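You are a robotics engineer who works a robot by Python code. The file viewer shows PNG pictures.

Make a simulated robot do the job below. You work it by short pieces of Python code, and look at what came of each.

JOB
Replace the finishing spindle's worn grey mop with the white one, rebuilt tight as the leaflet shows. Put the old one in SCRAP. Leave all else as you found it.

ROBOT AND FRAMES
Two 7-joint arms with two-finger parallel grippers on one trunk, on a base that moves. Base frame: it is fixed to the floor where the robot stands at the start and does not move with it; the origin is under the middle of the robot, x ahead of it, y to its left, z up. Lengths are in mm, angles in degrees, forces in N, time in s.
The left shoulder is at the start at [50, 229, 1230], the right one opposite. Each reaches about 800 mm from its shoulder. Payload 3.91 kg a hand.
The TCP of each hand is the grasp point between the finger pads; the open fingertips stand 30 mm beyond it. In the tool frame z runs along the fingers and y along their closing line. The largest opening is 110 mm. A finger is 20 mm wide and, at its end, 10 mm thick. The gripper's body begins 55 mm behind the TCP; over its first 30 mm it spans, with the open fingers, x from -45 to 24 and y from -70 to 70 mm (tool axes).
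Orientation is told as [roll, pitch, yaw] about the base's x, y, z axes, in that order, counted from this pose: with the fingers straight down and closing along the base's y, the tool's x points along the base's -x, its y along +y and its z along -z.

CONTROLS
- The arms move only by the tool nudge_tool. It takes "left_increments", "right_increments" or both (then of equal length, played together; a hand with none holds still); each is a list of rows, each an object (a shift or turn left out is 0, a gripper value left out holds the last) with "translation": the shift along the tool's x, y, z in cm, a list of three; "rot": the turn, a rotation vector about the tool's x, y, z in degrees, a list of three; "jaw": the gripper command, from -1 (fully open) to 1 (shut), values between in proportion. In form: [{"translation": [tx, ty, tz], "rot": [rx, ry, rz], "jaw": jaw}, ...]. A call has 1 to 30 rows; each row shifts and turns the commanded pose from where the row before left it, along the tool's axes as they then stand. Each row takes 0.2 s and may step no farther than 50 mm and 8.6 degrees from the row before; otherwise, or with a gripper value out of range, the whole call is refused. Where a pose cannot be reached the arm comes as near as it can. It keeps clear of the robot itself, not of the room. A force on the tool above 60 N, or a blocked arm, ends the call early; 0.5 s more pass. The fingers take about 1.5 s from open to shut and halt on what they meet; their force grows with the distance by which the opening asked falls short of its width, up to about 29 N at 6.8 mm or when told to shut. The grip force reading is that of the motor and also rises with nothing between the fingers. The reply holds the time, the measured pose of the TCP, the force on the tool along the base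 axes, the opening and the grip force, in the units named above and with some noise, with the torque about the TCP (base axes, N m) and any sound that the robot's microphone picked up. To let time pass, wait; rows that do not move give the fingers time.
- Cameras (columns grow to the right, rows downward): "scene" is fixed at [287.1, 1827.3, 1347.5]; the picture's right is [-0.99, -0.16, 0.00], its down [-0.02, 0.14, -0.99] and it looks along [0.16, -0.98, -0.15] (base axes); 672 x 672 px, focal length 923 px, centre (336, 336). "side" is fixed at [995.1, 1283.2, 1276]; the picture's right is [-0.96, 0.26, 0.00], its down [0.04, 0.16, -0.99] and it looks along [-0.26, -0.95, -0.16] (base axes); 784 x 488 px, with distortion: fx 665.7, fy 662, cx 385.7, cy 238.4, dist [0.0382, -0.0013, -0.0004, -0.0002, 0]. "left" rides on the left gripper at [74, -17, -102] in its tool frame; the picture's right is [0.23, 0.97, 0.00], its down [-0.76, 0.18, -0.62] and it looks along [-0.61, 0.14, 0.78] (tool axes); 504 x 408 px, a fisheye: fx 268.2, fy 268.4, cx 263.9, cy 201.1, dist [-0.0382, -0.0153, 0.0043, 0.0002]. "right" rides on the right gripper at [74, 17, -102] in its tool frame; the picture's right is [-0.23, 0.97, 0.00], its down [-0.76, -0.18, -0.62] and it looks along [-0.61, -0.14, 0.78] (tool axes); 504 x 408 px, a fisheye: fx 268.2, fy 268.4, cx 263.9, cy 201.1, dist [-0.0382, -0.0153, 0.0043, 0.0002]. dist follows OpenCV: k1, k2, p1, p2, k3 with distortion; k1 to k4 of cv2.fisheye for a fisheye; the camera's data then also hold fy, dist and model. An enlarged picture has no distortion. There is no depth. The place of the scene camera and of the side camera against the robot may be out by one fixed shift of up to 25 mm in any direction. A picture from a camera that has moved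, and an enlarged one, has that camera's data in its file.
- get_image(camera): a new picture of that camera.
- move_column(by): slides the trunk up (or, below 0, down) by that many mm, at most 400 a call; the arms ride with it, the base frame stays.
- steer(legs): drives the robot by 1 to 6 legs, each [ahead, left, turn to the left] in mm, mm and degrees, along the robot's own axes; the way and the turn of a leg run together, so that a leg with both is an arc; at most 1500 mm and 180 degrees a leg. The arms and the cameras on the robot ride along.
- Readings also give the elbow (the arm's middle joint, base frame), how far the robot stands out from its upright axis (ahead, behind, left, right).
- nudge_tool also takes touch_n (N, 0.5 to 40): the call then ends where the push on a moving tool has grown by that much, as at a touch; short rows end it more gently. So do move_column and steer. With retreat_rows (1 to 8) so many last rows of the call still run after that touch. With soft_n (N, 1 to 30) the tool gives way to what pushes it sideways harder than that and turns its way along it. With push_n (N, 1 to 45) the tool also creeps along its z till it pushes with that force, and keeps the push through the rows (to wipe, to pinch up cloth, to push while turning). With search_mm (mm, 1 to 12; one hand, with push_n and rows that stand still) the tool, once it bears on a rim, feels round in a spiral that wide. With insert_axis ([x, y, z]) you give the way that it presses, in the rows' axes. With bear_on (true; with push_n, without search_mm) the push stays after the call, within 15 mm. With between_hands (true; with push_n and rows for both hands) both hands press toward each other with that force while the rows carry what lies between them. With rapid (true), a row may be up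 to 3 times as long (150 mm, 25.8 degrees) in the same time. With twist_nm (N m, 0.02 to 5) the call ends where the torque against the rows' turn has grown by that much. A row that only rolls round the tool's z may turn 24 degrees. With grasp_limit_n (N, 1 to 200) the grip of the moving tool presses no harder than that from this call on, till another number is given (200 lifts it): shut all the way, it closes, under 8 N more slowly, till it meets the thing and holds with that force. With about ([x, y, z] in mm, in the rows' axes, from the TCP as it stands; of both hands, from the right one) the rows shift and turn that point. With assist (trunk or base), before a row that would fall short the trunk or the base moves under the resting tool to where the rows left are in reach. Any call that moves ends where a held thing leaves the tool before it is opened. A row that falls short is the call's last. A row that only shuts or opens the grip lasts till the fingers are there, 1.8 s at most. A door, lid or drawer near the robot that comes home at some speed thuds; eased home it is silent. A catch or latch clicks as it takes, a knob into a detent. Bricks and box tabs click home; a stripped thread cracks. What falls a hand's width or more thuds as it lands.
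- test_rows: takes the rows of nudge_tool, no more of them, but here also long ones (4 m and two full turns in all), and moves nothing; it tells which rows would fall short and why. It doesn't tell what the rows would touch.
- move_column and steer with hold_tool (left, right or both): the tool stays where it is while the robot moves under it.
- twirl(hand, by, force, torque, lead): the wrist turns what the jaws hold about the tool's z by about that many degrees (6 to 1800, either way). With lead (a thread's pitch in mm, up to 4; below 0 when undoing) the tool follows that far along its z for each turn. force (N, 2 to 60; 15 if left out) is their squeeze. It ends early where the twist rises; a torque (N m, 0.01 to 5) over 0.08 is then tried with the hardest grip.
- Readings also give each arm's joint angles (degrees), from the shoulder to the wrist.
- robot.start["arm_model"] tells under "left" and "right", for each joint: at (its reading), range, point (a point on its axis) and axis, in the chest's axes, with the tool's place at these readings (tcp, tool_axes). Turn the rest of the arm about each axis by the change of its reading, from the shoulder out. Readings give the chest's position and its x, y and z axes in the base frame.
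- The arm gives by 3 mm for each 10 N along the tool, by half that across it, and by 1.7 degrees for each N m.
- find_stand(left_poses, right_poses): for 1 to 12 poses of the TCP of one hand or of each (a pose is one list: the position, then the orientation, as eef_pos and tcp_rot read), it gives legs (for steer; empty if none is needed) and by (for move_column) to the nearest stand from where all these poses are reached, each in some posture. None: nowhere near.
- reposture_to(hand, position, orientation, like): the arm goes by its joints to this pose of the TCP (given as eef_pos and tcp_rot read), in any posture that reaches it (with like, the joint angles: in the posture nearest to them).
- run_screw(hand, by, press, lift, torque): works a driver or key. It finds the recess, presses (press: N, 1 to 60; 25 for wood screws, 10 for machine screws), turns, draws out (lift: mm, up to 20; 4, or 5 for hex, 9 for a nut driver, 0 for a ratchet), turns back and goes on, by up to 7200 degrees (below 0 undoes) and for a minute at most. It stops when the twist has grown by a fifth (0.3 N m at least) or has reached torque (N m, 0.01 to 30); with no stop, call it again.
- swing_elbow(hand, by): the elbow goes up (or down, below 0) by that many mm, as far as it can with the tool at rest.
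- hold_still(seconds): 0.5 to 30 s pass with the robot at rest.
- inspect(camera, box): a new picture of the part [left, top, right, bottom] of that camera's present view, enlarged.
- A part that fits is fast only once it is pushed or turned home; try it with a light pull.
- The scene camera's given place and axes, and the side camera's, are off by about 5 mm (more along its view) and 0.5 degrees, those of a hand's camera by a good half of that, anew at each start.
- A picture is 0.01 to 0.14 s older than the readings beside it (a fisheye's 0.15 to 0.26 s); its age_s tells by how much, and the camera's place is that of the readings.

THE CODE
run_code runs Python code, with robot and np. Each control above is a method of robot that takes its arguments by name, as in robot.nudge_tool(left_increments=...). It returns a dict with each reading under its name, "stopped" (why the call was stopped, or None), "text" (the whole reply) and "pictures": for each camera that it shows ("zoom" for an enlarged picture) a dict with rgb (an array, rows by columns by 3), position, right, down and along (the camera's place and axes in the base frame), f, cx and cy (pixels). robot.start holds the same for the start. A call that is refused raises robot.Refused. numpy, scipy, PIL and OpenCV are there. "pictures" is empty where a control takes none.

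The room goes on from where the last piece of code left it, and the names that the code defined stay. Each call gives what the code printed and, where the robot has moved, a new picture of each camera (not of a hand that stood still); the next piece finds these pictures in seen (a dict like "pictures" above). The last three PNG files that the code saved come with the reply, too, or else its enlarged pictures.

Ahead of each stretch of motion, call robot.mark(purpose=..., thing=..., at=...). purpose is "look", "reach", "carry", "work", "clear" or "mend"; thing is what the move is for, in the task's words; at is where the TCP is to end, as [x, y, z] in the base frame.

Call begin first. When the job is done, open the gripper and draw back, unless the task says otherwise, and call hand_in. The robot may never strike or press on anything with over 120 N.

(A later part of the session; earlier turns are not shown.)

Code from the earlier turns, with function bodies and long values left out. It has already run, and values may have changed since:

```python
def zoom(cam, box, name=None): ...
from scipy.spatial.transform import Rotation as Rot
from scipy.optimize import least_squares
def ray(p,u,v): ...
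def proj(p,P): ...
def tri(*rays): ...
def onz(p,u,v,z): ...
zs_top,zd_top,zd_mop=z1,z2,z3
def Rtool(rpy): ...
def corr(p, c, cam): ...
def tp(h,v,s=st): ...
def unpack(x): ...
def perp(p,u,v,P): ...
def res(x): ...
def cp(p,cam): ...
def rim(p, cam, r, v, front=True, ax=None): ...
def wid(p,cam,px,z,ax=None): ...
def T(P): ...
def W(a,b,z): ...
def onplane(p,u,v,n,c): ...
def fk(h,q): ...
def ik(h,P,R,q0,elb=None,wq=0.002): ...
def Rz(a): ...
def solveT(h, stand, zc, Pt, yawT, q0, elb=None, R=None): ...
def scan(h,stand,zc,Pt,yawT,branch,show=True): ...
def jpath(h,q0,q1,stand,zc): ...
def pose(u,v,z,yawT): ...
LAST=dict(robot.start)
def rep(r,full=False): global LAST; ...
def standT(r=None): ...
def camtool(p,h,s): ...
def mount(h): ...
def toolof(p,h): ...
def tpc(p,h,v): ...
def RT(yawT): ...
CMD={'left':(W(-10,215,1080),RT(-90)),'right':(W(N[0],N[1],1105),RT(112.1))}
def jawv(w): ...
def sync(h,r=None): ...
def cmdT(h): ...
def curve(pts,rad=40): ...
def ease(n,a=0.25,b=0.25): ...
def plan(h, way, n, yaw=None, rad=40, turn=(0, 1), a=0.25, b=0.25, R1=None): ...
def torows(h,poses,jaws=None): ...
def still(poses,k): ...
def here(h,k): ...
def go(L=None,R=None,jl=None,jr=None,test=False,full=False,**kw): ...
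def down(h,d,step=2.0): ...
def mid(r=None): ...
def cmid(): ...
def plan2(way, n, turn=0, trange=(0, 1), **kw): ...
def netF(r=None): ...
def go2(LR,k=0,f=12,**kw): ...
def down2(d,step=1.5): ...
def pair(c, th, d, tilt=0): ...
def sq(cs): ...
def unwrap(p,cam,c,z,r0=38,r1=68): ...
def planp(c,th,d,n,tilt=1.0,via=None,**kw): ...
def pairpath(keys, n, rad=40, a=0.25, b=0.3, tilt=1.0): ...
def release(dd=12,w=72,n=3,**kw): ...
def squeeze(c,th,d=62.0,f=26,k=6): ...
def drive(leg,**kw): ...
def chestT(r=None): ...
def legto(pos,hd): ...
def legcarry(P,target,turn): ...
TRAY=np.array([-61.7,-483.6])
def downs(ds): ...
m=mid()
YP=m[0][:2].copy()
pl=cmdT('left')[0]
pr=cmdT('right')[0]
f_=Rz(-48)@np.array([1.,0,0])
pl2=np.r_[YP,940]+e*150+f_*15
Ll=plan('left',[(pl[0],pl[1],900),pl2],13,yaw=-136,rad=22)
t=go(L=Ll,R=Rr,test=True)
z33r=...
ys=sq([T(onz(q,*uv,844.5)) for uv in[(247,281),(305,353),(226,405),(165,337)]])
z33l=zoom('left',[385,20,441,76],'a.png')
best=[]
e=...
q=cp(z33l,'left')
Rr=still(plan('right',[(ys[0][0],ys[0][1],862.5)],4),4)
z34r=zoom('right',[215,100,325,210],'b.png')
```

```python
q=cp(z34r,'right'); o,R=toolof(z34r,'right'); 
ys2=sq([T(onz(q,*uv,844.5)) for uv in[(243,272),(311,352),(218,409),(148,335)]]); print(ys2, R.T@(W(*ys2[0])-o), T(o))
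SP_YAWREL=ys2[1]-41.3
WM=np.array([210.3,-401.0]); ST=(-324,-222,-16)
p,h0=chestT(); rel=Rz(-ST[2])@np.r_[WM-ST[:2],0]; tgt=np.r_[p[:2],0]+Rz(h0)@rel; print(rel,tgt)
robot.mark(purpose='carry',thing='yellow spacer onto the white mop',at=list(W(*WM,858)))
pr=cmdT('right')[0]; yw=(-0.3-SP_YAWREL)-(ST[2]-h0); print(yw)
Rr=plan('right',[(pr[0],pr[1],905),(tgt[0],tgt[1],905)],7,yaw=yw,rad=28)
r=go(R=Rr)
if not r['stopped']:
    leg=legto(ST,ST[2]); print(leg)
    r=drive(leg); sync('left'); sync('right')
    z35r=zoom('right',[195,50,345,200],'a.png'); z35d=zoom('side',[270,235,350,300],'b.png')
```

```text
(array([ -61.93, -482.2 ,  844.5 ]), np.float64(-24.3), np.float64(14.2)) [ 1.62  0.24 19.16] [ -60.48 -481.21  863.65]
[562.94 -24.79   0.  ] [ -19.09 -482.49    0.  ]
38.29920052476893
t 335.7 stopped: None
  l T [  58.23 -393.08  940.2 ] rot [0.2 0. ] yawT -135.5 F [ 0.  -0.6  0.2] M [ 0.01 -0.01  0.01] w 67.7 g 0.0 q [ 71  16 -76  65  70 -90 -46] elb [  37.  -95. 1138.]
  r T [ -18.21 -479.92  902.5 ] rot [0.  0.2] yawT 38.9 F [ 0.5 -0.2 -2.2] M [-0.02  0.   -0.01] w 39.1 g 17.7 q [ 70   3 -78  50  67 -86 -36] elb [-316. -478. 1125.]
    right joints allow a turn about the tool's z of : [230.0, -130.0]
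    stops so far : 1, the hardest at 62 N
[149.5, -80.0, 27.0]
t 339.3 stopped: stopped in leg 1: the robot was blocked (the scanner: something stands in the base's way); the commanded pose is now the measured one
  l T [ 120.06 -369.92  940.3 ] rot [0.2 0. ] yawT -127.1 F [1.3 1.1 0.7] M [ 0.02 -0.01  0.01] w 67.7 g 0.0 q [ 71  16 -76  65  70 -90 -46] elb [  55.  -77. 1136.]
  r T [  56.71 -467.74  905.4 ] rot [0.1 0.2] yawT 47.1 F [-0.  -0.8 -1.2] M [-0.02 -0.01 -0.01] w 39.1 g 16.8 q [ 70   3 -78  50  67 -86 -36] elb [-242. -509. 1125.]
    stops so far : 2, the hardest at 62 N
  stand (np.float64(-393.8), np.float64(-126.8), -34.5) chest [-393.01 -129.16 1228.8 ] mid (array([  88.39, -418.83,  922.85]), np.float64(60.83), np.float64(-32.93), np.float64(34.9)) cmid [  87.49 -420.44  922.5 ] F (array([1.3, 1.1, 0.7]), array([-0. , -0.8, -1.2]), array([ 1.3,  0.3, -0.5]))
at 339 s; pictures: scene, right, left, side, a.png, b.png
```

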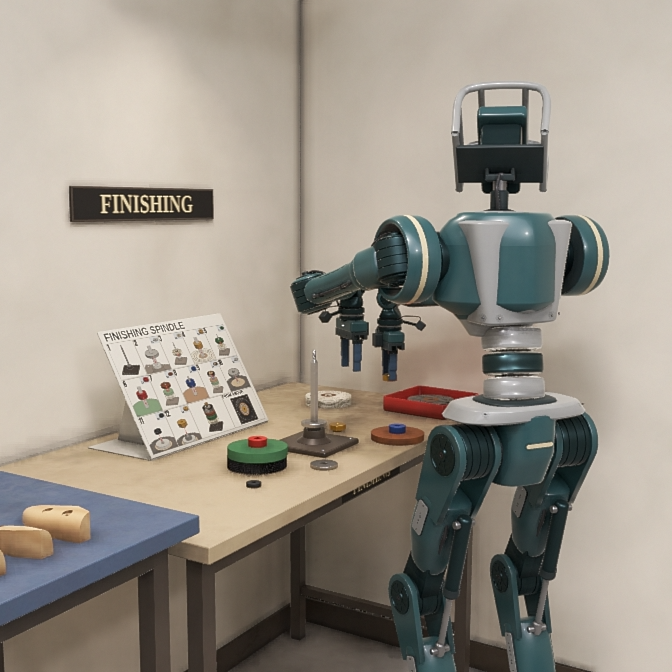

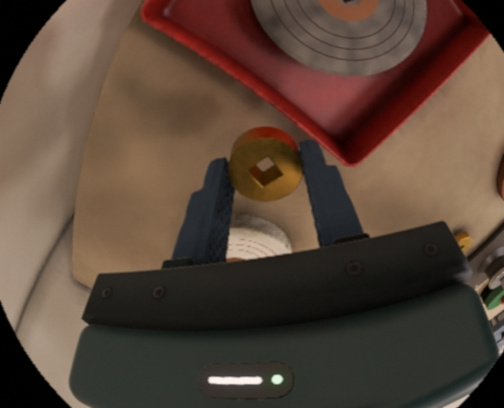

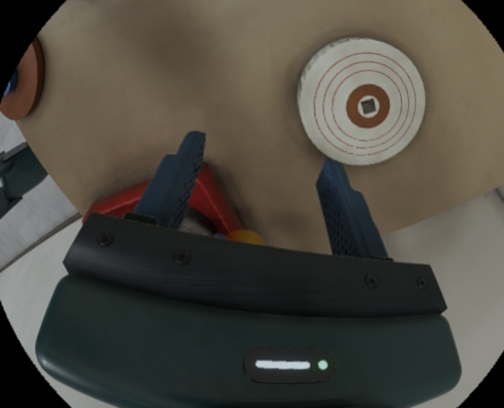

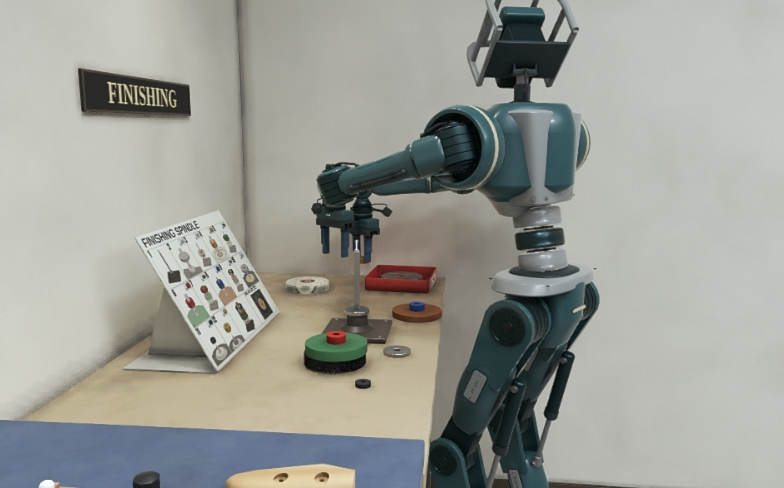

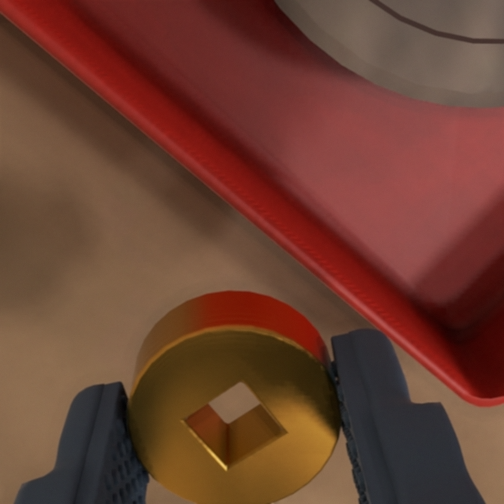

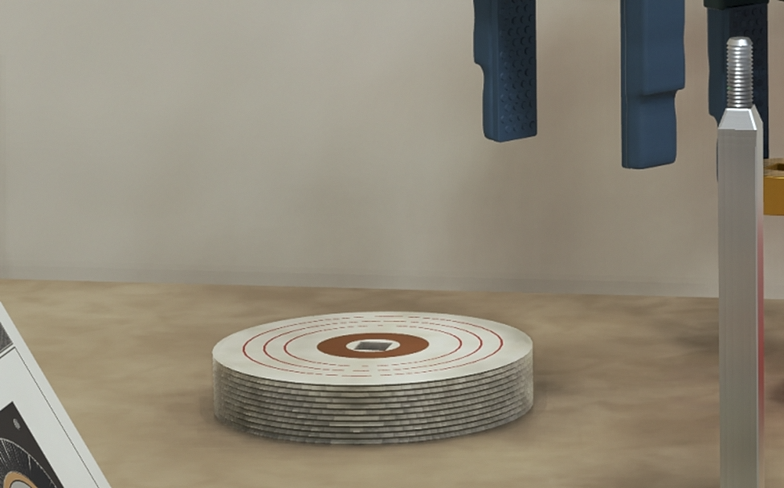

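```python
z36l=zoom('left',[335,73,401,139],'a.png')
p,h0=chestT(); stand=(p[0],p[1],h0); zc=p[2]; print(stand,zc)
def Ry(a): return Rot.from_euler('y',a,degrees=True).as_matrix()
YD=-40; RD=RT(YD)@Ry(-12); print('tool z',Rz(22.1)@RD[:,2],'tool x',Rz(22.1)@RD[:,0])
aD=Rz(YD)@np.array([1.,0,0])
def tcpD(c,s,z): return np.r_[c[:2],z]-s*aD-Rz(22.1)@RD@np.array([-10,0,30.])
DEST=np.array([69,-295.])
def segd(P,a,b):
    t=np.clip((P-a)@(b-a)/((b-a)@(b-a)),0,1); return np.linalg.norm(P-a-t*(b-a))
def armT(h,q):
    _,_,pts=fk(h,q); return [Rz(stand[2])@pts[i]+[stand[0],stand[1],zc] for i in(1,3,5)]
def swivel(h,q):
    S,E,Wr=armT(h,q); n=(Wr-S)/np.linalg.norm(Wr-S); o=np.cross([0,0,1],n)*(1 if h=='left' else -1); o/=np.linalg.norm(o); up=np.cross(n,o)*(1 if h=='left' else -1); e=E-S
    return round(np.degrees(np.arctan2(e@up,e@o)),1)
q=np.array(LAST['left_joint angles']); print('now',swivel('left',q),armT('left',q)[1],T(LAST['left_elbow']))
tip=np.array([0,0,1019.])
hov=tcpD(WM,48,850)
qH,e,E=solveT('left',stand,zc,hov,0,q,np.array([330,330,10.]),R=Rz(22.1)@RD); print(qH,e,E,swivel('left',qH))
qq=qH
for nm,P,R_ in[('grip',tcpD(WM,29.5,811),RD),('mid',tcpD((WM+DEST)/2,29.5,815),RD),('end',tcpD(DEST,29.5,815),RD),('wait',np.r_[DEST,900]+Rz(-20)@[0,150,0],RT(-110)),('cradle',np.r_[DEST,834]+Rz(-20)@[0,61,0],RT(-110))]:
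    qq,e,E=solveT('left',stand,zc,P,0,qq,None,R=Rz(22.1)@R_); S,E,Wr=armT('left',qq)
    print(nm,P,qq.round(),e,E.round(),swivel('left',qq),'to tip',round(segd(tip,S,E)),round(segd(tip,E,Wr)))
jpath('left',q,qH,stand,zc)
```

```text
(np.float64(-393.01353076734466), np.float64(-129.1580640449404), np.float64(-34.691424985898735)) 1228.8
tool z [ 0.16 -0.13 -0.98] tool x [-0.75  0.63 -0.21]
now -16.8 [  54.76  -76.83 1136.28] [  54.54  -77.26 1136.1 ]
[  89.27   16.42 -123.96   65.79   94.78  -50.06   45.99] 0.0 [  67.43  -82.12 1213.72] 29.4
grip [ 175.43 -371.74  838.27] [  82.   12. -122.   53.   97.  -49.   39.] 0.0 [  53. -104. 1176.] 28.2 to tip 184 196
mid [ 104.78 -318.74  842.27] [  89.   22. -128.   83.   80.  -46.   64.] 0.0 [  77.  -55. 1211.] 29.8 to tip 199 200
end [  34.13 -265.74  842.27] [  90.   28. -129.  104.   63.  -50.   84.] 0.0 [  85.  -18. 1214.] 26.8 to tip 199 170
wait [ 120.3  -154.05  900.  ] [  98.   51. -127.  103.   88.  -59.  -24.] 0.0 [  81.  100. 1245.] 24.6 to tip 235 177
cradle [  89.86 -237.68  834.  ] [  87.   33. -125.   90.   87.  -54.  -16.] 0.0 [  87.    4. 1202.] 25.9 to tip 190 170
0.0 [ 120. -371.  939.] elb [  55.  -77. 1136.] wr [ 119. -370. 1129.] dev 0 [ 0.  0. -1.]
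0.12 [ 117. -378.  931.] elb [  57.  -79. 1146.] wr [ 113. -373. 1121.] dev 10 [ 0.03 -0.01 -1.  ]
0.25 [ 117. -382.  923.] elb [  59.  -80. 1155.] wr [ 109. -374. 1112.] dev 17 [ 0.06 -0.01 -1.  ]
0.38 [ 118. -384.  914.] elb [  61.  -82. 1165.] wr [ 107. -372. 1103.] dev 22 [ 0.08 -0.02 -1.  ]
0.5 [ 122. -383.  905.] elb [  63.  -82. 1174.] wr [ 107. -369. 1094.] dev 24 [ 0.11 -0.02 -0.99]
0.62 [ 128. -380.  896.] elb [  64.  -83. 1184.] wr [ 110. -363. 1085.] dev 23 [ 0.13 -0.02 -0.99]
0.75 [ 136. -375.  889.] elb [  65.  -83. 1194.] wr [ 115. -355. 1076.] dev 19 [ 0.15 -0.02 -0.99]
0.88 [ 148. -369.  882.] elb [  66.  -83. 1204.] wr [ 122. -346. 1069.] dev 11 [ 0.18 -0.02 -0.98]
1.0 [ 161. -360.  877.] elb [  67.  -82. 1214.] wr [ 131. -334. 1063.] dev 0 [ 0.21 -0.02 -0.98]
at 339 s; pictures: a.png
```

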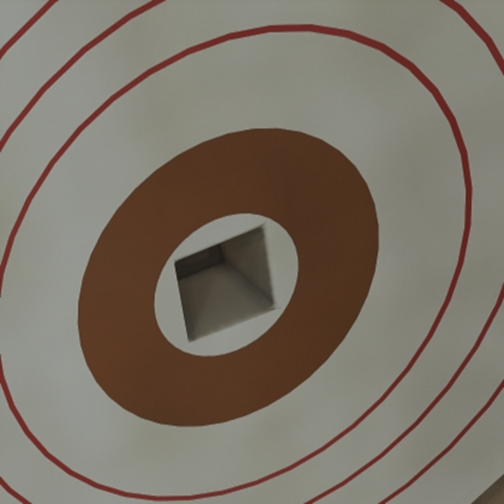

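```python
q_=cp(z36l,'left'); s1=sq([T(onz(q_,*uv,824)) for uv in[(266,224),(274,308),(189,343),(174,261)]]); print(s1)
WM=(np.array([210.3,-401.0])+s1[0][:2])/2; print(WM)
hov=tcpD(WM,48,850)
qH,e,E=solveT('left',stand,zc,hov,0,q,np.array([330,330,-25.]),R=Rz(22.1)@RD); print(qH,e,E,swivel('left',qH))
robot.mark(purpose='reach',thing='white mop, to pull it within reach of both hands',at=list(W(*tcpD(WM,29.5,811))))
Rr=plan('right',[(-10,-490,905)],5,yaw=55)
r=go(L=here('left',5),R=Rr,jl={0:110})
ori=Rot.from_matrix(RD@np.diag([-1,1,-1.])).as_euler('xyz',degrees=True); print(ori)
r=robot.reposture_to(hand='left',position=list(W(*hov)),orientation=[float(x) for x in ori],like=[float(x) for x in qH]); rep(r); sync('left'); sync('right')
print(swivel('left',r['left_joint angles']))
z37l=zoom('left',[190,140,320,270],'a.png')
```

```text
(array([ 208.06, -400.46,  824.  ]), np.float64(-0.5), np.float64(13.18))
[ 209.18 -400.73]
[  84.34   19.13 -113.91   66.14   86.12  -55.65   46.36] 0.0 [  70.26  -68.8  1191.2 ] 19.3
t 340.6 stopped: None
  l T [ 120.3  -369.71  940.1 ] rot [0.2 0. ] yawT -127.1 F [-0.7 -0.4  0.1] M [0.01 0.02 0.02] w 109.2 g 0.1 q [ 71  16 -76  65  70 -90 -46] elb [  55.  -77. 1136.]
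  r T [ -11.32 -490.51  902.9 ] rot [-0.1  0. ] yawT 55.1 F [-0.2 -1.1 -2. ] M [-0.   -0.02 -0.01] w 39.1 g 17.1 q [ 66  19 -78  74  67 -88 -36] elb [-299. -569. 1113.]
    left joints allow a turn about the tool's z of : [120.0, -250.0]
    right joints allow a turn about the tool's z of : [250.0, -130.0]
    stops so far : 2, the hardest at 62 N
[ -0.  -12.  -62.1]
t 343.0 stopped: None
  l T [ 159.97 -359.75  875.9 ] rot [  0.2 -11.9] yawT -39.9 F [ 0.6 -0.1  0.8] M [-0.04  0.02 -0.03] w 109.2 g 0.0 q [  86   18 -116   66   88  -54   47] elb [  69.  -72. 1199.]
  r T [ -10.95 -490.35  902.8 ] rot [-0.1  0. ] yawT 55.0 F [ 0.1  0.  -1.8] M [-0.05 -0.04  0.  ] w 39.1 g 17.5 q [ 66  18 -78  74  67 -88 -36] elb [-299. -569. 1113.]
    stops so far : 2, the hardest at 62 N
21.8
at 343 s; pictures: scene, right, left, side, a.png
```

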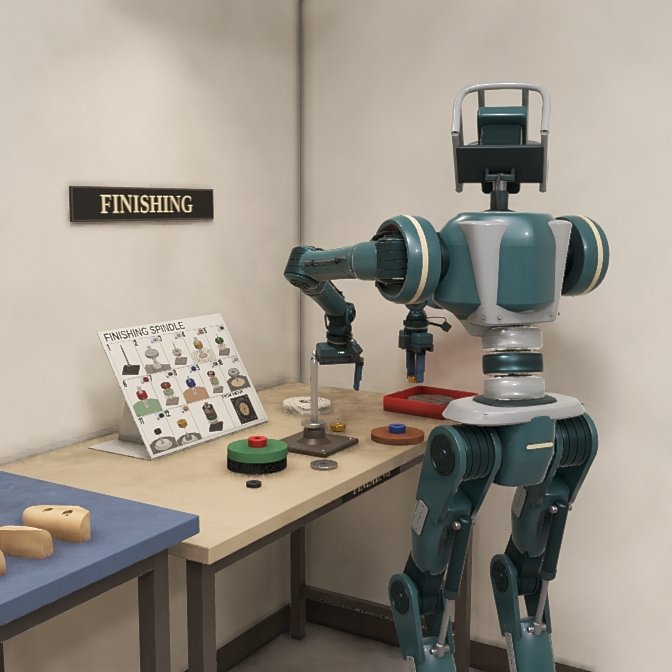

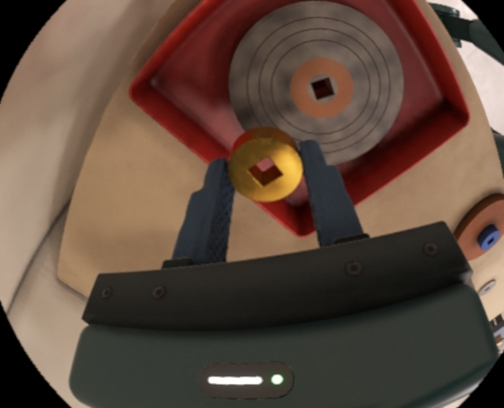

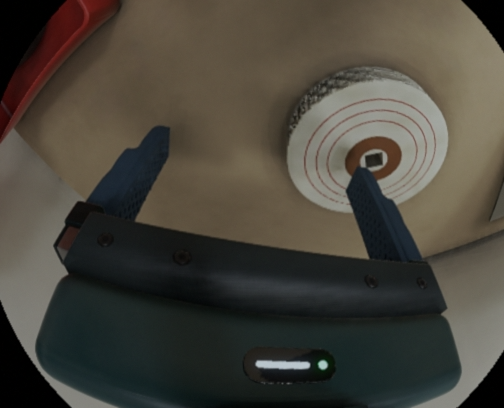

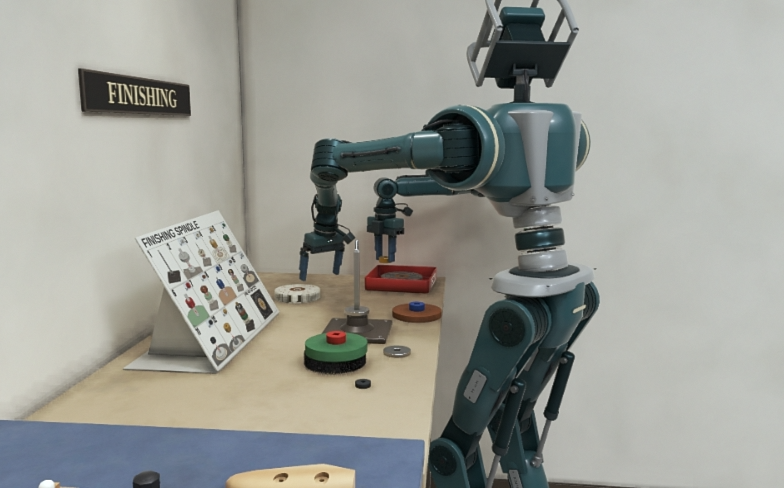

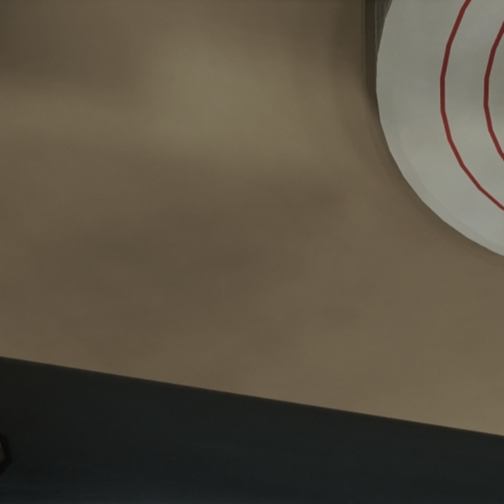

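```python
z38l=zoom('left',[344,130,404,190],'a.png'); z38d=zoom('side',[268,272,328,312],'b.png'); z38s=zoom('scene',[270,370,490,470],'c.png')
print(LAST['text'])
```

```text
time_s: 343.0
left_eef_pos: [659.2, -569.6, 875.9]
left_tcp_rot: [0.2, -11.9, -62.0]
left_wrist_force: [0.5, -0.3, 0.8]
left_moment: [-0.03, 0.03, -0.03]
left_gripper_width: 109.2
left_grip_force: 0.0
left_joint angles: [85.6, 18.3, -116.4, 65.9, 88.1, -54.5, 46.6]
left_elbow: [683.4, -268.7, 1199.2]
right_eef_pos: [451.7, -626.3, 902.8]
right_tcp_rot: [-0.1, 0.0, 32.9]
right_wrist_force: [0.1, 0.0, -1.8]
right_moment: [-0.06, -0.02, 0.0]
right_gripper_width: 39.1
right_grip_force: 17.5
right_joint angles: [66.2, 18.5, -77.6, 74.1, 67.1, -87.9, -36.2]
right_elbow: [154.8, -591.1, 1112.9]
trunk travel left (down, up): [-449.0, 54.0]
robot x, y, heading: [233.8, -145.4, -56.6]
stands out: [619.0, 295.0, 384.0, 378.0]
chest position: [233.9, -147.8, 1228.9]
chest axes: [[0.5477, -0.8367, -0.0002], [0.8367, 0.5477, 0.0], [0.0001, -0.0002, 1.0]]
stops so far: 2, the hardest at 62 N
at 343 s; pictures: a.png, b.png, c.png
```

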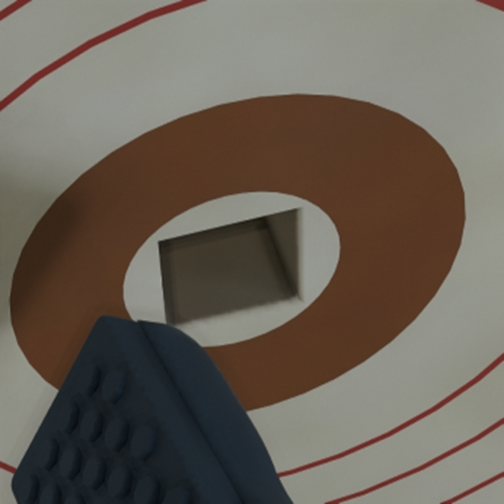

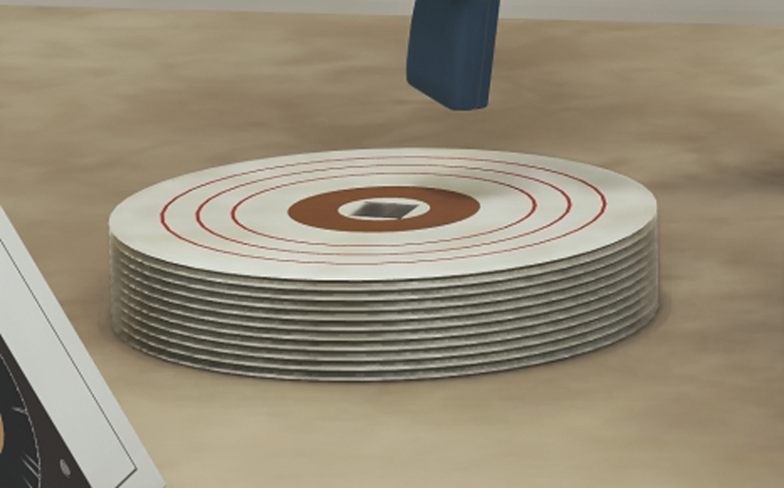

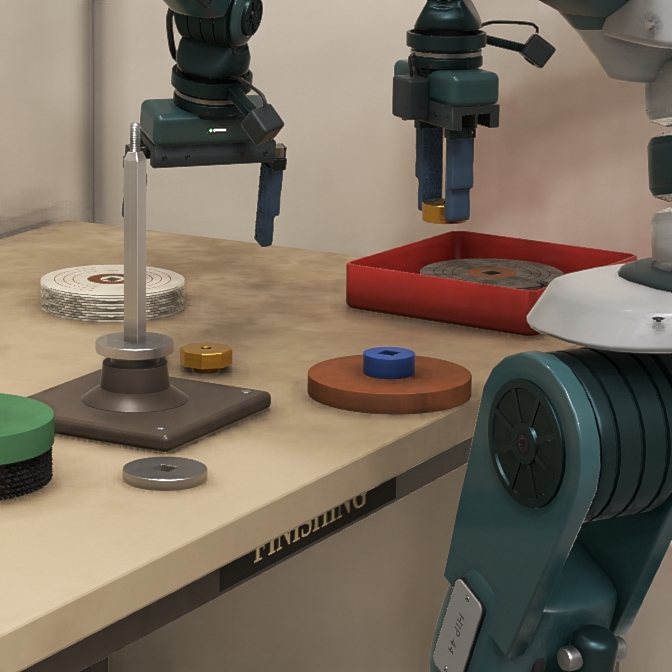

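```python
ql,qd=cp(z38l,'left'),cp(z38d,'side')
cl=[(159,241),(301,208),(302,301),(169,326)]; cd=[(363,200),(419,204),(403,220),(347,215)]
Pc,e=tri(ray(ql,*np.mean(cl,0)),ray(qd,383.5,209)); print(T(Pc),e)
s1=sq([T(onz(ql,*uv,824)) for uv in cl]); print(s1, sq([T(onz(qd,*uv,824)) for uv in cd]))
print(T(onz(cp(zd_mop,'side'),398,232,824)))
```

```text
[ 215.65 -302.11  822.09] [1.4, 1.4]
(array([ 211.99, -302.43,  824.  ]), np.float64(-6.61), np.float64(12.9)) (array([ 215.62, -297.74,  824.  ]), np.float64(-5.55), np.float64(14.34))
[ 209.81 -397.6   824.  ]
at 343 s; pictures: none, as the robot has not moved
```

```python
WM=np.array([212.5,-302.5]); WYAW=-6.5
robot.mark(purpose='reach',thing='white mop, to pull it within reach of both hands',at=list(W(*tcpD(WM,29.5,811))))
Ll=plan('left',[tcpD(WM,52,850),tcpD(WM,48,812),tcpD(WM,38,812)],11,R1=RD,rad=[22,6],b=0.4)
t=go(L=Ll,test=True)
r=go(L=still(Ll,1)); sync('left'); print(swivel('left',r['left_joint angles']),tcpD(WM,38,812))
z39l=zoom('left',[150,100,400,300],'a.png'); z39d=zoom('side',[262,255,352,315],'b.png')
print(proj(cp(z39l,'left'),W(*WM,824)))
```

```text
test: every row is in reach
t 345.5 stopped: None
  l T [ 171.92 -268.24  840.1 ] rot [ -0.3 -11.8] yawT -40.1 F [0.4 0.7 0.9] M [0.04 0.04 0.03] w 109.2 g 0.2 q [  84   32 -120   78   82  -48   48] elb [  85.    2. 1191.]
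  r T [ -10.88 -490.54  903.  ] rot [-0.1  0. ] yawT 55.0 F [-0.   0.3 -2. ] M [ 0.01 -0.01  0.  ] w 39.1 g 16.5 q [ 66  18 -78  74  67 -88 -36] elb [-303. -569. 1112.]
    left joints allow a turn about the tool's z of : [220.0, -120.0]
    stops so far : 2, the hardest at 62 N
24.3 [ 171.12 -267.78  839.27]
[[196.69 298.69]]
at 346 s; pictures: scene, left, side, a.png, b.png
```

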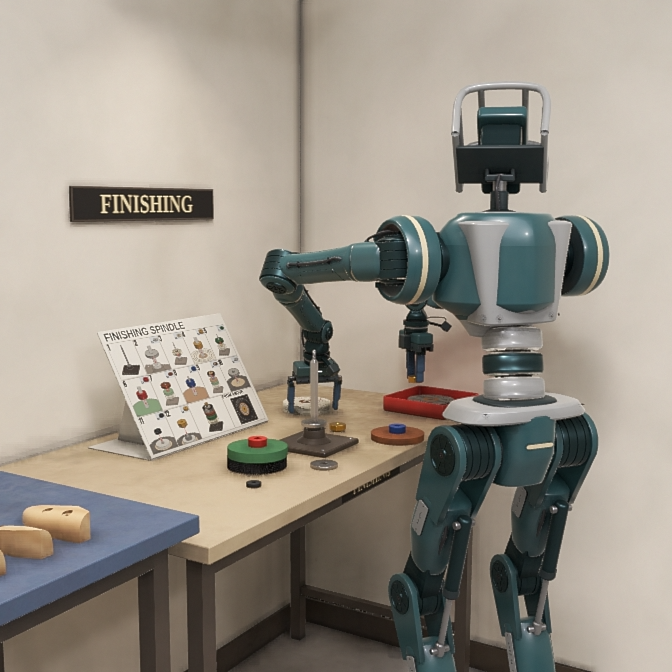

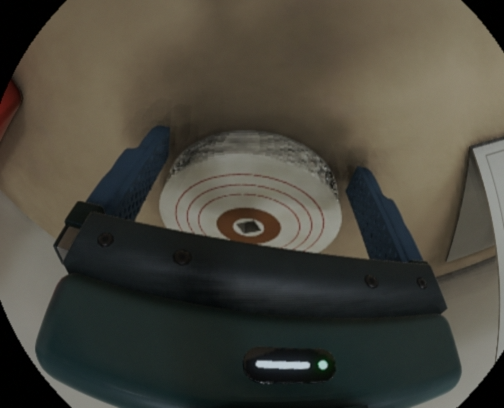

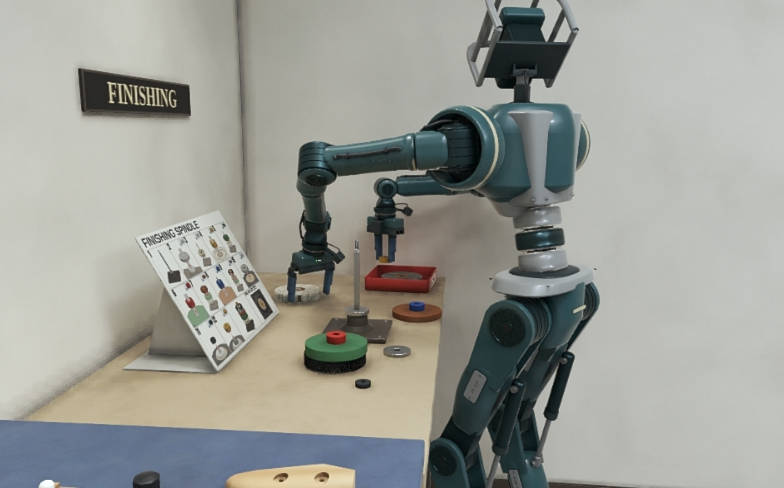

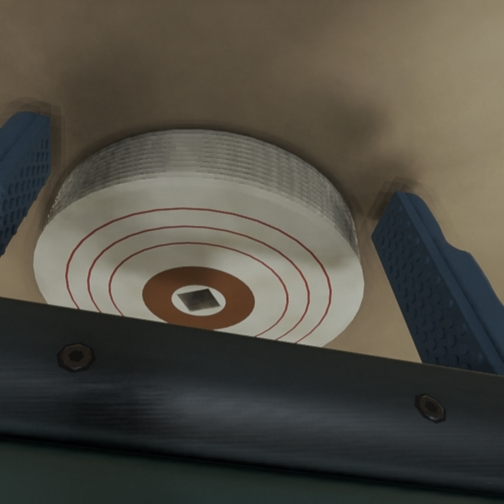

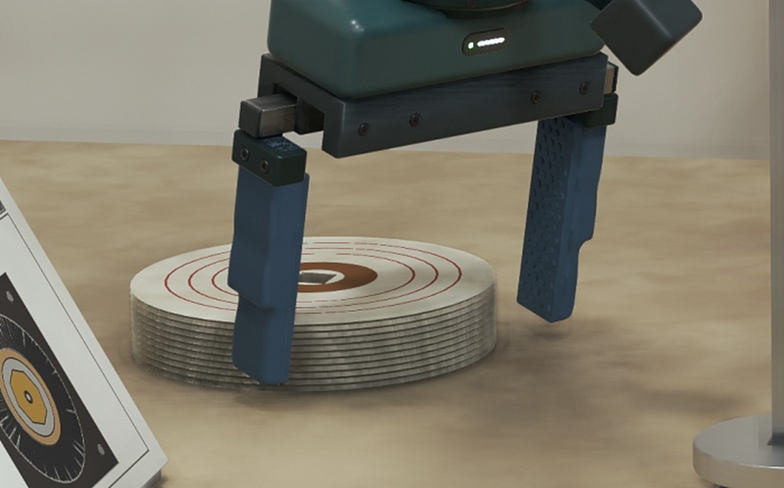

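```python
Ll=still(plan('left',[tcpD(WM,28.5,812)],3,R1=RD),3)
r=go(L=Ll,jl={3:98},grasp_limit_n=22)
z40l=zoom('left',[150,100,400,300],'a.png'); print(proj(cp(z40l,'left'),W(*WM,824)))
```

```text
t 347.6 stopped: None
  l T [ 176.77 -273.28  840.5 ] rot [  0.1 -12.5] yawT -40.0 F [0.7 0.6 0.4] M [-0.02  0.05  0.02] w 105.0 g 19.8 q [  84   31 -120   76   82  -48   48] elb [  84.   -3. 1189.]
  r T [ -10.91 -490.45  903.  ] rot [-0.1  0. ] yawT 55.0 F [-0.2 -0.5 -1.7] M [ 0.03 -0.01  0.02] w 39.1 g 17.3 q [ 66  18 -78  74  67 -88 -36] elb [-303. -569. 1112.]
    left_mean force : [0.37, 0.09, 0.16]
    right_mean force : [-0.04, 0.16, -1.34]
    left joints allow a turn about the tool's z of : [220.0, -130.0]
    stops so far : 2, the hardest at 62 N
[[197.54 285.74]]
at 348 s; pictures: scene, left, side, a.png
```

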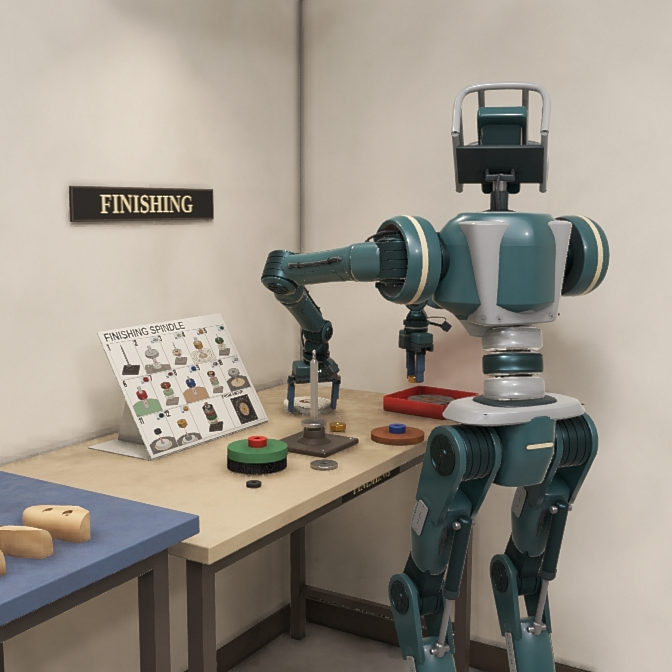

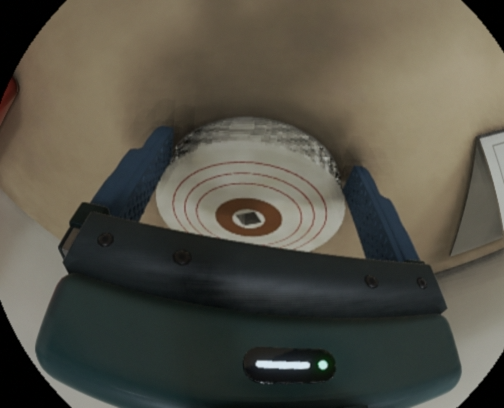

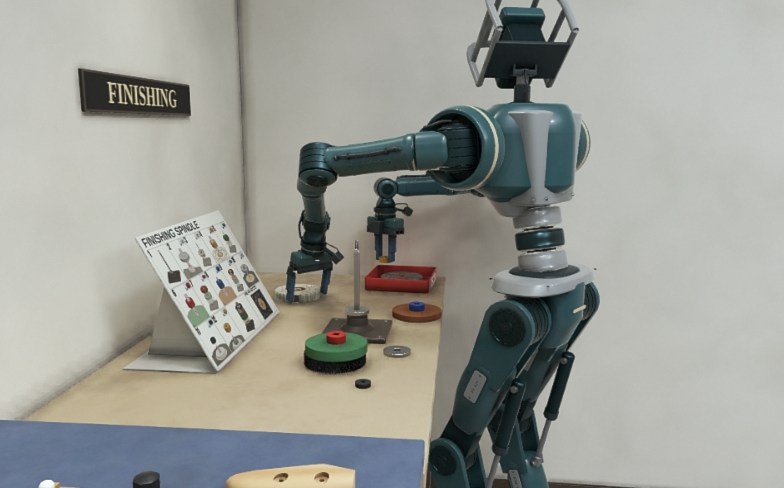

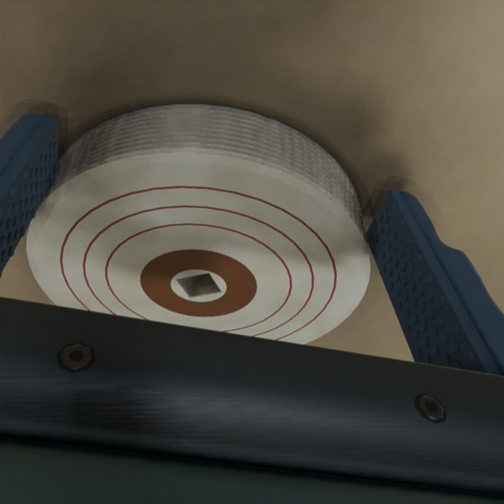

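```python
robot.mark(purpose='work',thing='white mop: pull it nearer on the table',at=list(W(36,-273,840)))
P0,R0=CMD['left']; c0=W(*WM,0); c1=W(*DEST,0); n=14; s=ease(n,0.3,0.3)
Ll=[]
for i,x in enumerate(s):
    Rr_=Rz(-WYAW*x); dz=4*min(1,(i+1)/2)-3*max(0,(i-(n-3))/2)
    Ll.append((c0+(c1-c0)*x+Rr_@(P0-c0)+[0,0,dz],Rr_@R0))
r=go(L=still(Ll,1))
z41l=zoom('left',[205,175,295,265],'a.png'); print(swivel('left',r['left_joint angles']))
```

```text
t 350.9 stopped: None
  l T [  31.5  -270.64  840.9 ] rot [  0.2 -12.2] yawT -33.7 F [ 0.1 -0.9 -0.6] M [ 0.02 -0.02  0.01] w 105.0 g 19.9 q [  85   29 -123  104   61  -56   89] elb [  85.  -15. 1194.]
  r T [ -10.88 -490.54  903.  ] rot [-0.1  0. ] yawT 55.0 F [ 0.1  0.4 -2.5] M [0.   0.   0.01] w 39.1 g 17.2 q [ 66  19 -78  74  67 -88 -36] elb [-303. -569. 1112.]
    left joints allow a turn about the tool's z of : [270.0, -150.0]
    stops so far : 2, the hardest at 62 N
20.9
at 351 s; pictures: scene, left, side, a.png
```

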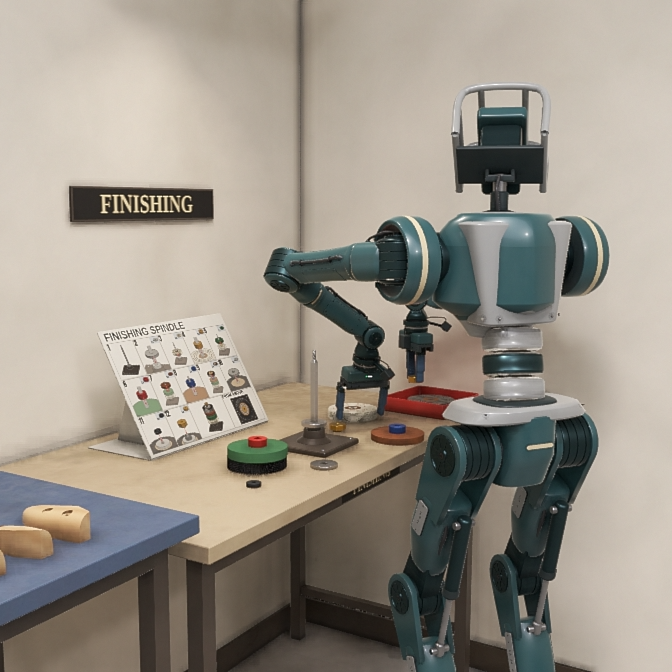

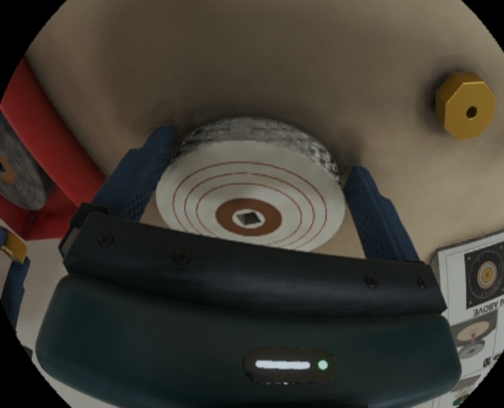

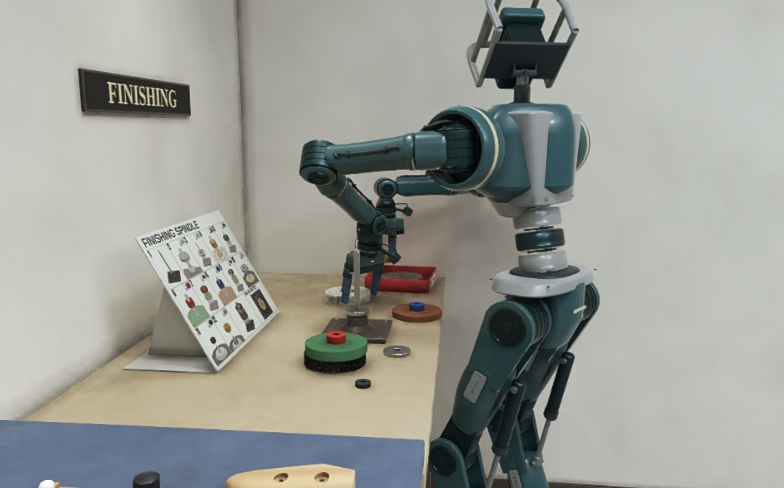

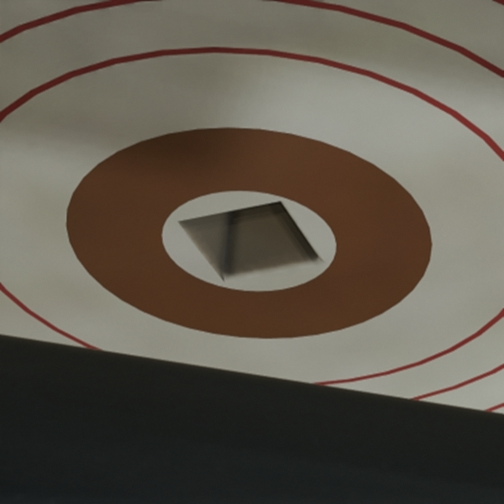

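```python
ql=cp(z41l,'left'); s1=sq([T(onz(ql,*uv,824.5)) for uv in [(177,222),(281,201),(324,263),(224,281)]]); print(s1)
WM=s1[0][:2]; TH3=-20
sync('left'); sync('right')
robot.mark(purpose='carry',thing='yellow spacer onto the white mop',at=list(W(*WM,858.5)))
pl=cmdT('left')[0]; aD2=Rz(-33.5)@np.array([1.,0,0])
wait=np.r_[WM,900]+Rz(TH3)@[0,150,0]
Ll=here('left',2)+plan('left',[pl-aD2*10,pl-aD2*10+[0,0,55],wait],16,R1=pair((0,0,0),TH3,60,1)[0][1],rad=[6,25],turn=(0.2,1),a=0.2,b=0.2)
Rr=here('right',9)+plan('right',[(*WM,903),(*WM,872)],13,yaw=s1[1]-SP_YAWREL,rad=25,b=0.35)
Ll=still(Ll,4)
for i in range(0,22,2): print(T(Ll[i][0]),T(Rr[i][0]),round(np.linalg.norm(Ll[i][0]-Rr[i][0])))
t=go(L=Ll,R=Rr,test=True)
```

```text
(array([  69.59, -295.12,  824.5 ]), np.float64(0.94), np.float64(13.17))
[  31.5  -270.64  840.9 ] [ -10.88 -490.54  903.  ] 232
[  28.53 -268.67  840.9 ] [ -10.88 -490.54  903.  ] 234
[  23.17 -265.12  860.44] [ -10.88 -490.54  903.  ] 232
[  26.66 -261.16  888.68] [ -10.88 -490.54  903.  ] 233
[  44.61 -240.77  896.8 ] [ -10.88 -490.54  903.  ] 256
[  64.03 -218.72  897.61] [  -3.03 -471.48  903.  ] 262
[  83.45 -196.67  898.43] [  13.79 -430.63  903.  ] 244
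[ 102.87 -174.63  899.24] [  31.18 -388.39  903.  ] 225
[ 118.53 -156.84  899.9 ] [  48.57 -346.16  903.  ] 202
[ 120.89 -154.17  900.  ] [  65.25 -305.66  900.32] 161
[ 120.89 -154.17  900.  ] [  69.59 -295.12  875.92] 152
test: every row is in reach
at 351 s; pictures: scene, side
```

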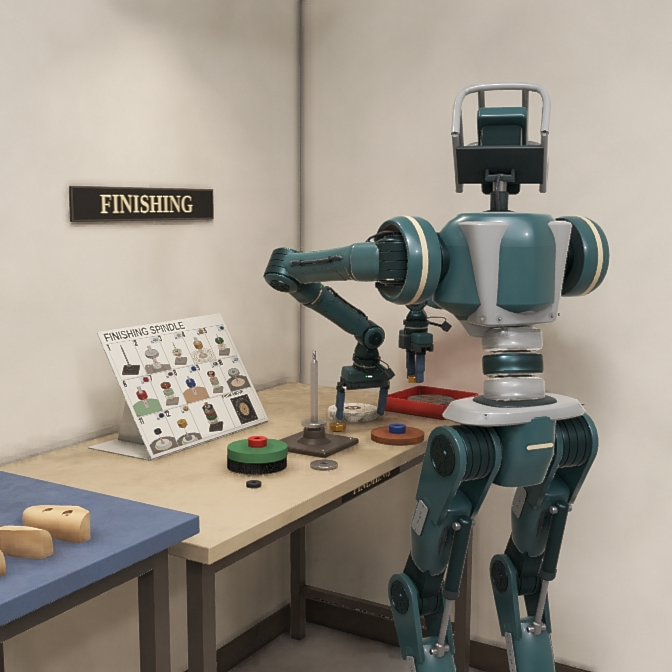

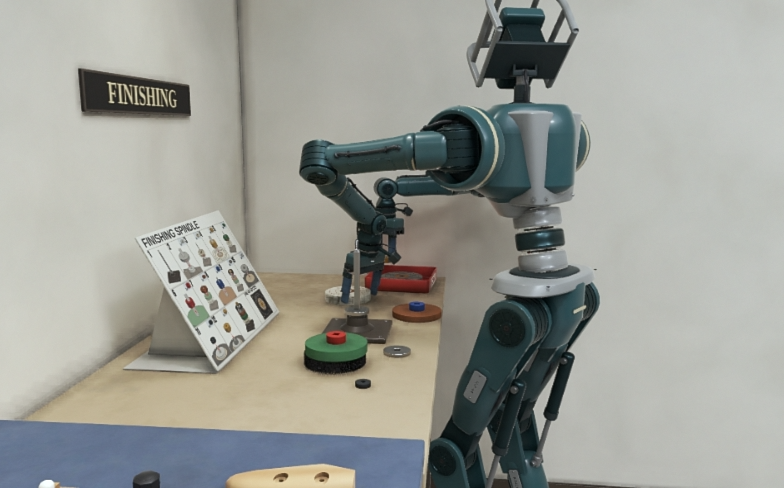

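```python
r=go(L=still(Ll,1),R=still(Rr,1),jl={0:110,10:70}); sync('left'); sync('right'); print(swivel('left',r['left_joint angles']))
z42r=zoom('right',[185,65,345,225],'a.png'); z42d=zoom('side',[318,262,382,312],'b.png'); z42s=zoom('scene',[322,372,392,432],'c.png')
```

```text
t 356.0 stopped: None
  l T [ 120.94 -154.13  900.1 ] rot [ 0.2 -1.1] yawT -109.7 F [ 0.2 -1.   0.1] M [ 0.03 -0.02  0.03] w 69.9 g 0.1 q [  95   52 -123  103   87  -60  -25] elb [  79.  111. 1235.]
  r T [  70.62 -293.61  872.7 ] rot [ 0.  -0.2] yawT 66.8 F [ 0.  0. -1.] M [0. 0. 0.] w 39.1 g 17.0 q [ 65 -16 -82  45  62 -83 -40] elb [-203. -411. 1105.]
    left joints allow a turn about the tool's z of : [140.0, -190.0]
    right joints allow a turn about the tool's z of : [220.0, -130.0]
    stops so far : 2, the hardest at 62 N
22.0
at 356 s; pictures: scene, right, left, side, a.png, b.png, c.png
```

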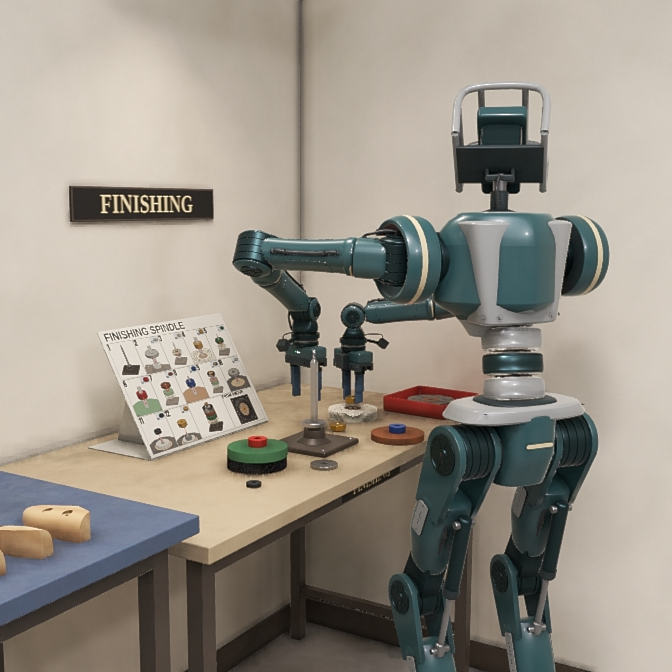

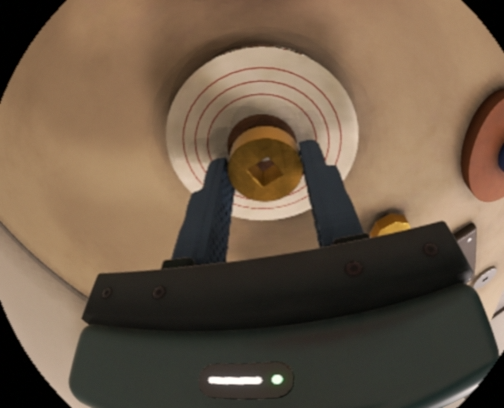

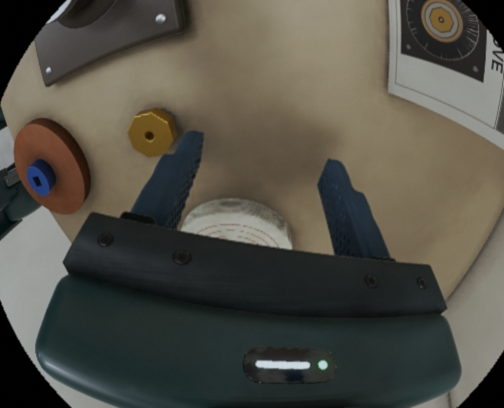

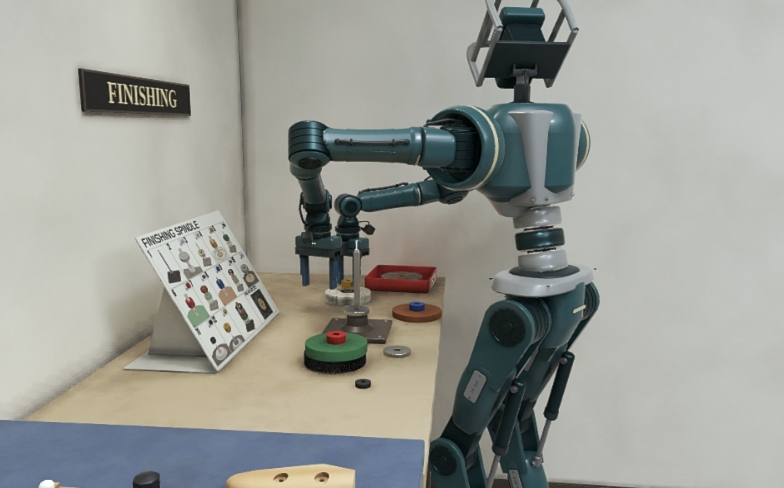

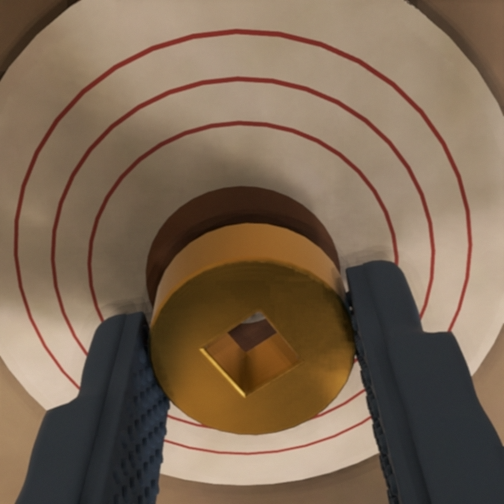

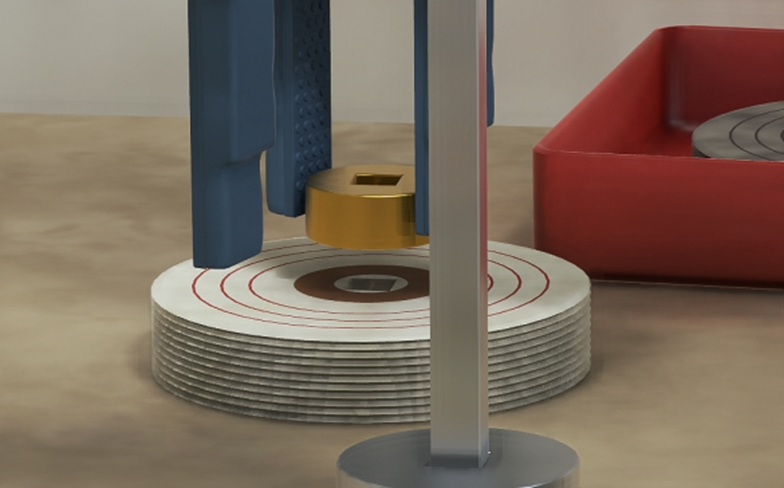

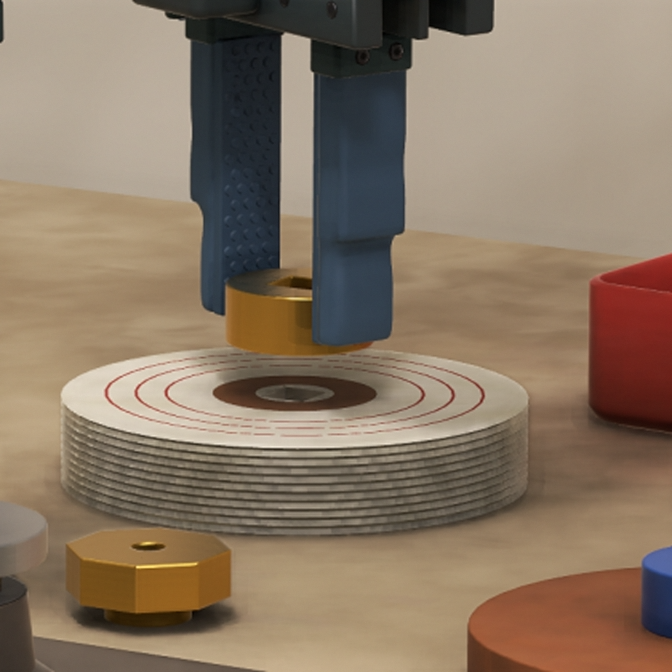

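```python
def onzT(q,uv,z):
    return np.array([T(onz(q,u,v,z)) for u,v in uv])
def ringfit(p,cam,z,c0):
    q=cp(p,cam); im=p['rgb'].astype(float); m=(im[...,0]>im[...,1]*1.7)&(im[...,0]>70)&(im[...,2]>im[...,1]*0.75)
    vs,us=np.nonzero(m); idx=np.random.default_rng(0).permutation(len(us))[:1500]
    P=onzT(q,np.c_[us[idx]+.5,vs[idx]+.5],z)[:,:2]; rr=np.linalg.norm(P-c0[:2],axis=1); P=P[(rr>28)&(rr<56)]
    def f(x):
        d=np.linalg.norm(P-x[:2],axis=1); return np.min(np.abs(d[:,None]-x[2]*np.array([34.4,42.5,50.6])),axis=1)
    def g(x):
        d=np.linalg.norm(P-x[:2],axis=1); e=d[:,None]-x[2:5]; return e[np.arange(len(e)),np.argmin(abs(e),1)]
    s=least_squares(g,np.r_[c0[:2],34.4,42.5,50.6],loss='soft_l1',f_scale=0.4); return s.x,np.std(g(s.x))
print(ringfit(z42r,'right',824,WM))
q=cp(z42r,'right'); o,R=toolof(z42r,'right'); zt=T(o)[2]-19.2
s2=sq(onzT(q,[(259,309),(300,361),(244,398),(199,349)],zt)); print(s2,T(o))
print('mop hole side',sq(onzT(cp(z42d,'side'),[(352,277),(398,279),(391,291),(345,289)],824)),'spacer side',sq(onzT(cp(z42d,'side'),[(357,173),(404,175),(397,186),(350,184)],zt)))
```

```text
(array([  70.94, -296.39,   34.13,   42.03,   49.96]), np.float64(0.19400844011886303))
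(array([  69.85, -295.39,  853.85]), np.float64(0.95), np.float64(14.12)) [  70.35 -293.88  873.05]
mop hole side (array([  71.47, -291.29,  824.  ]), np.float64(-0.95), np.float64(13.62)) spacer side (array([  70.03, -294.05,  853.85]), np.float64(-1.4), np.float64(13.62))
at 356 s; pictures: none, as the robot has not moved
```

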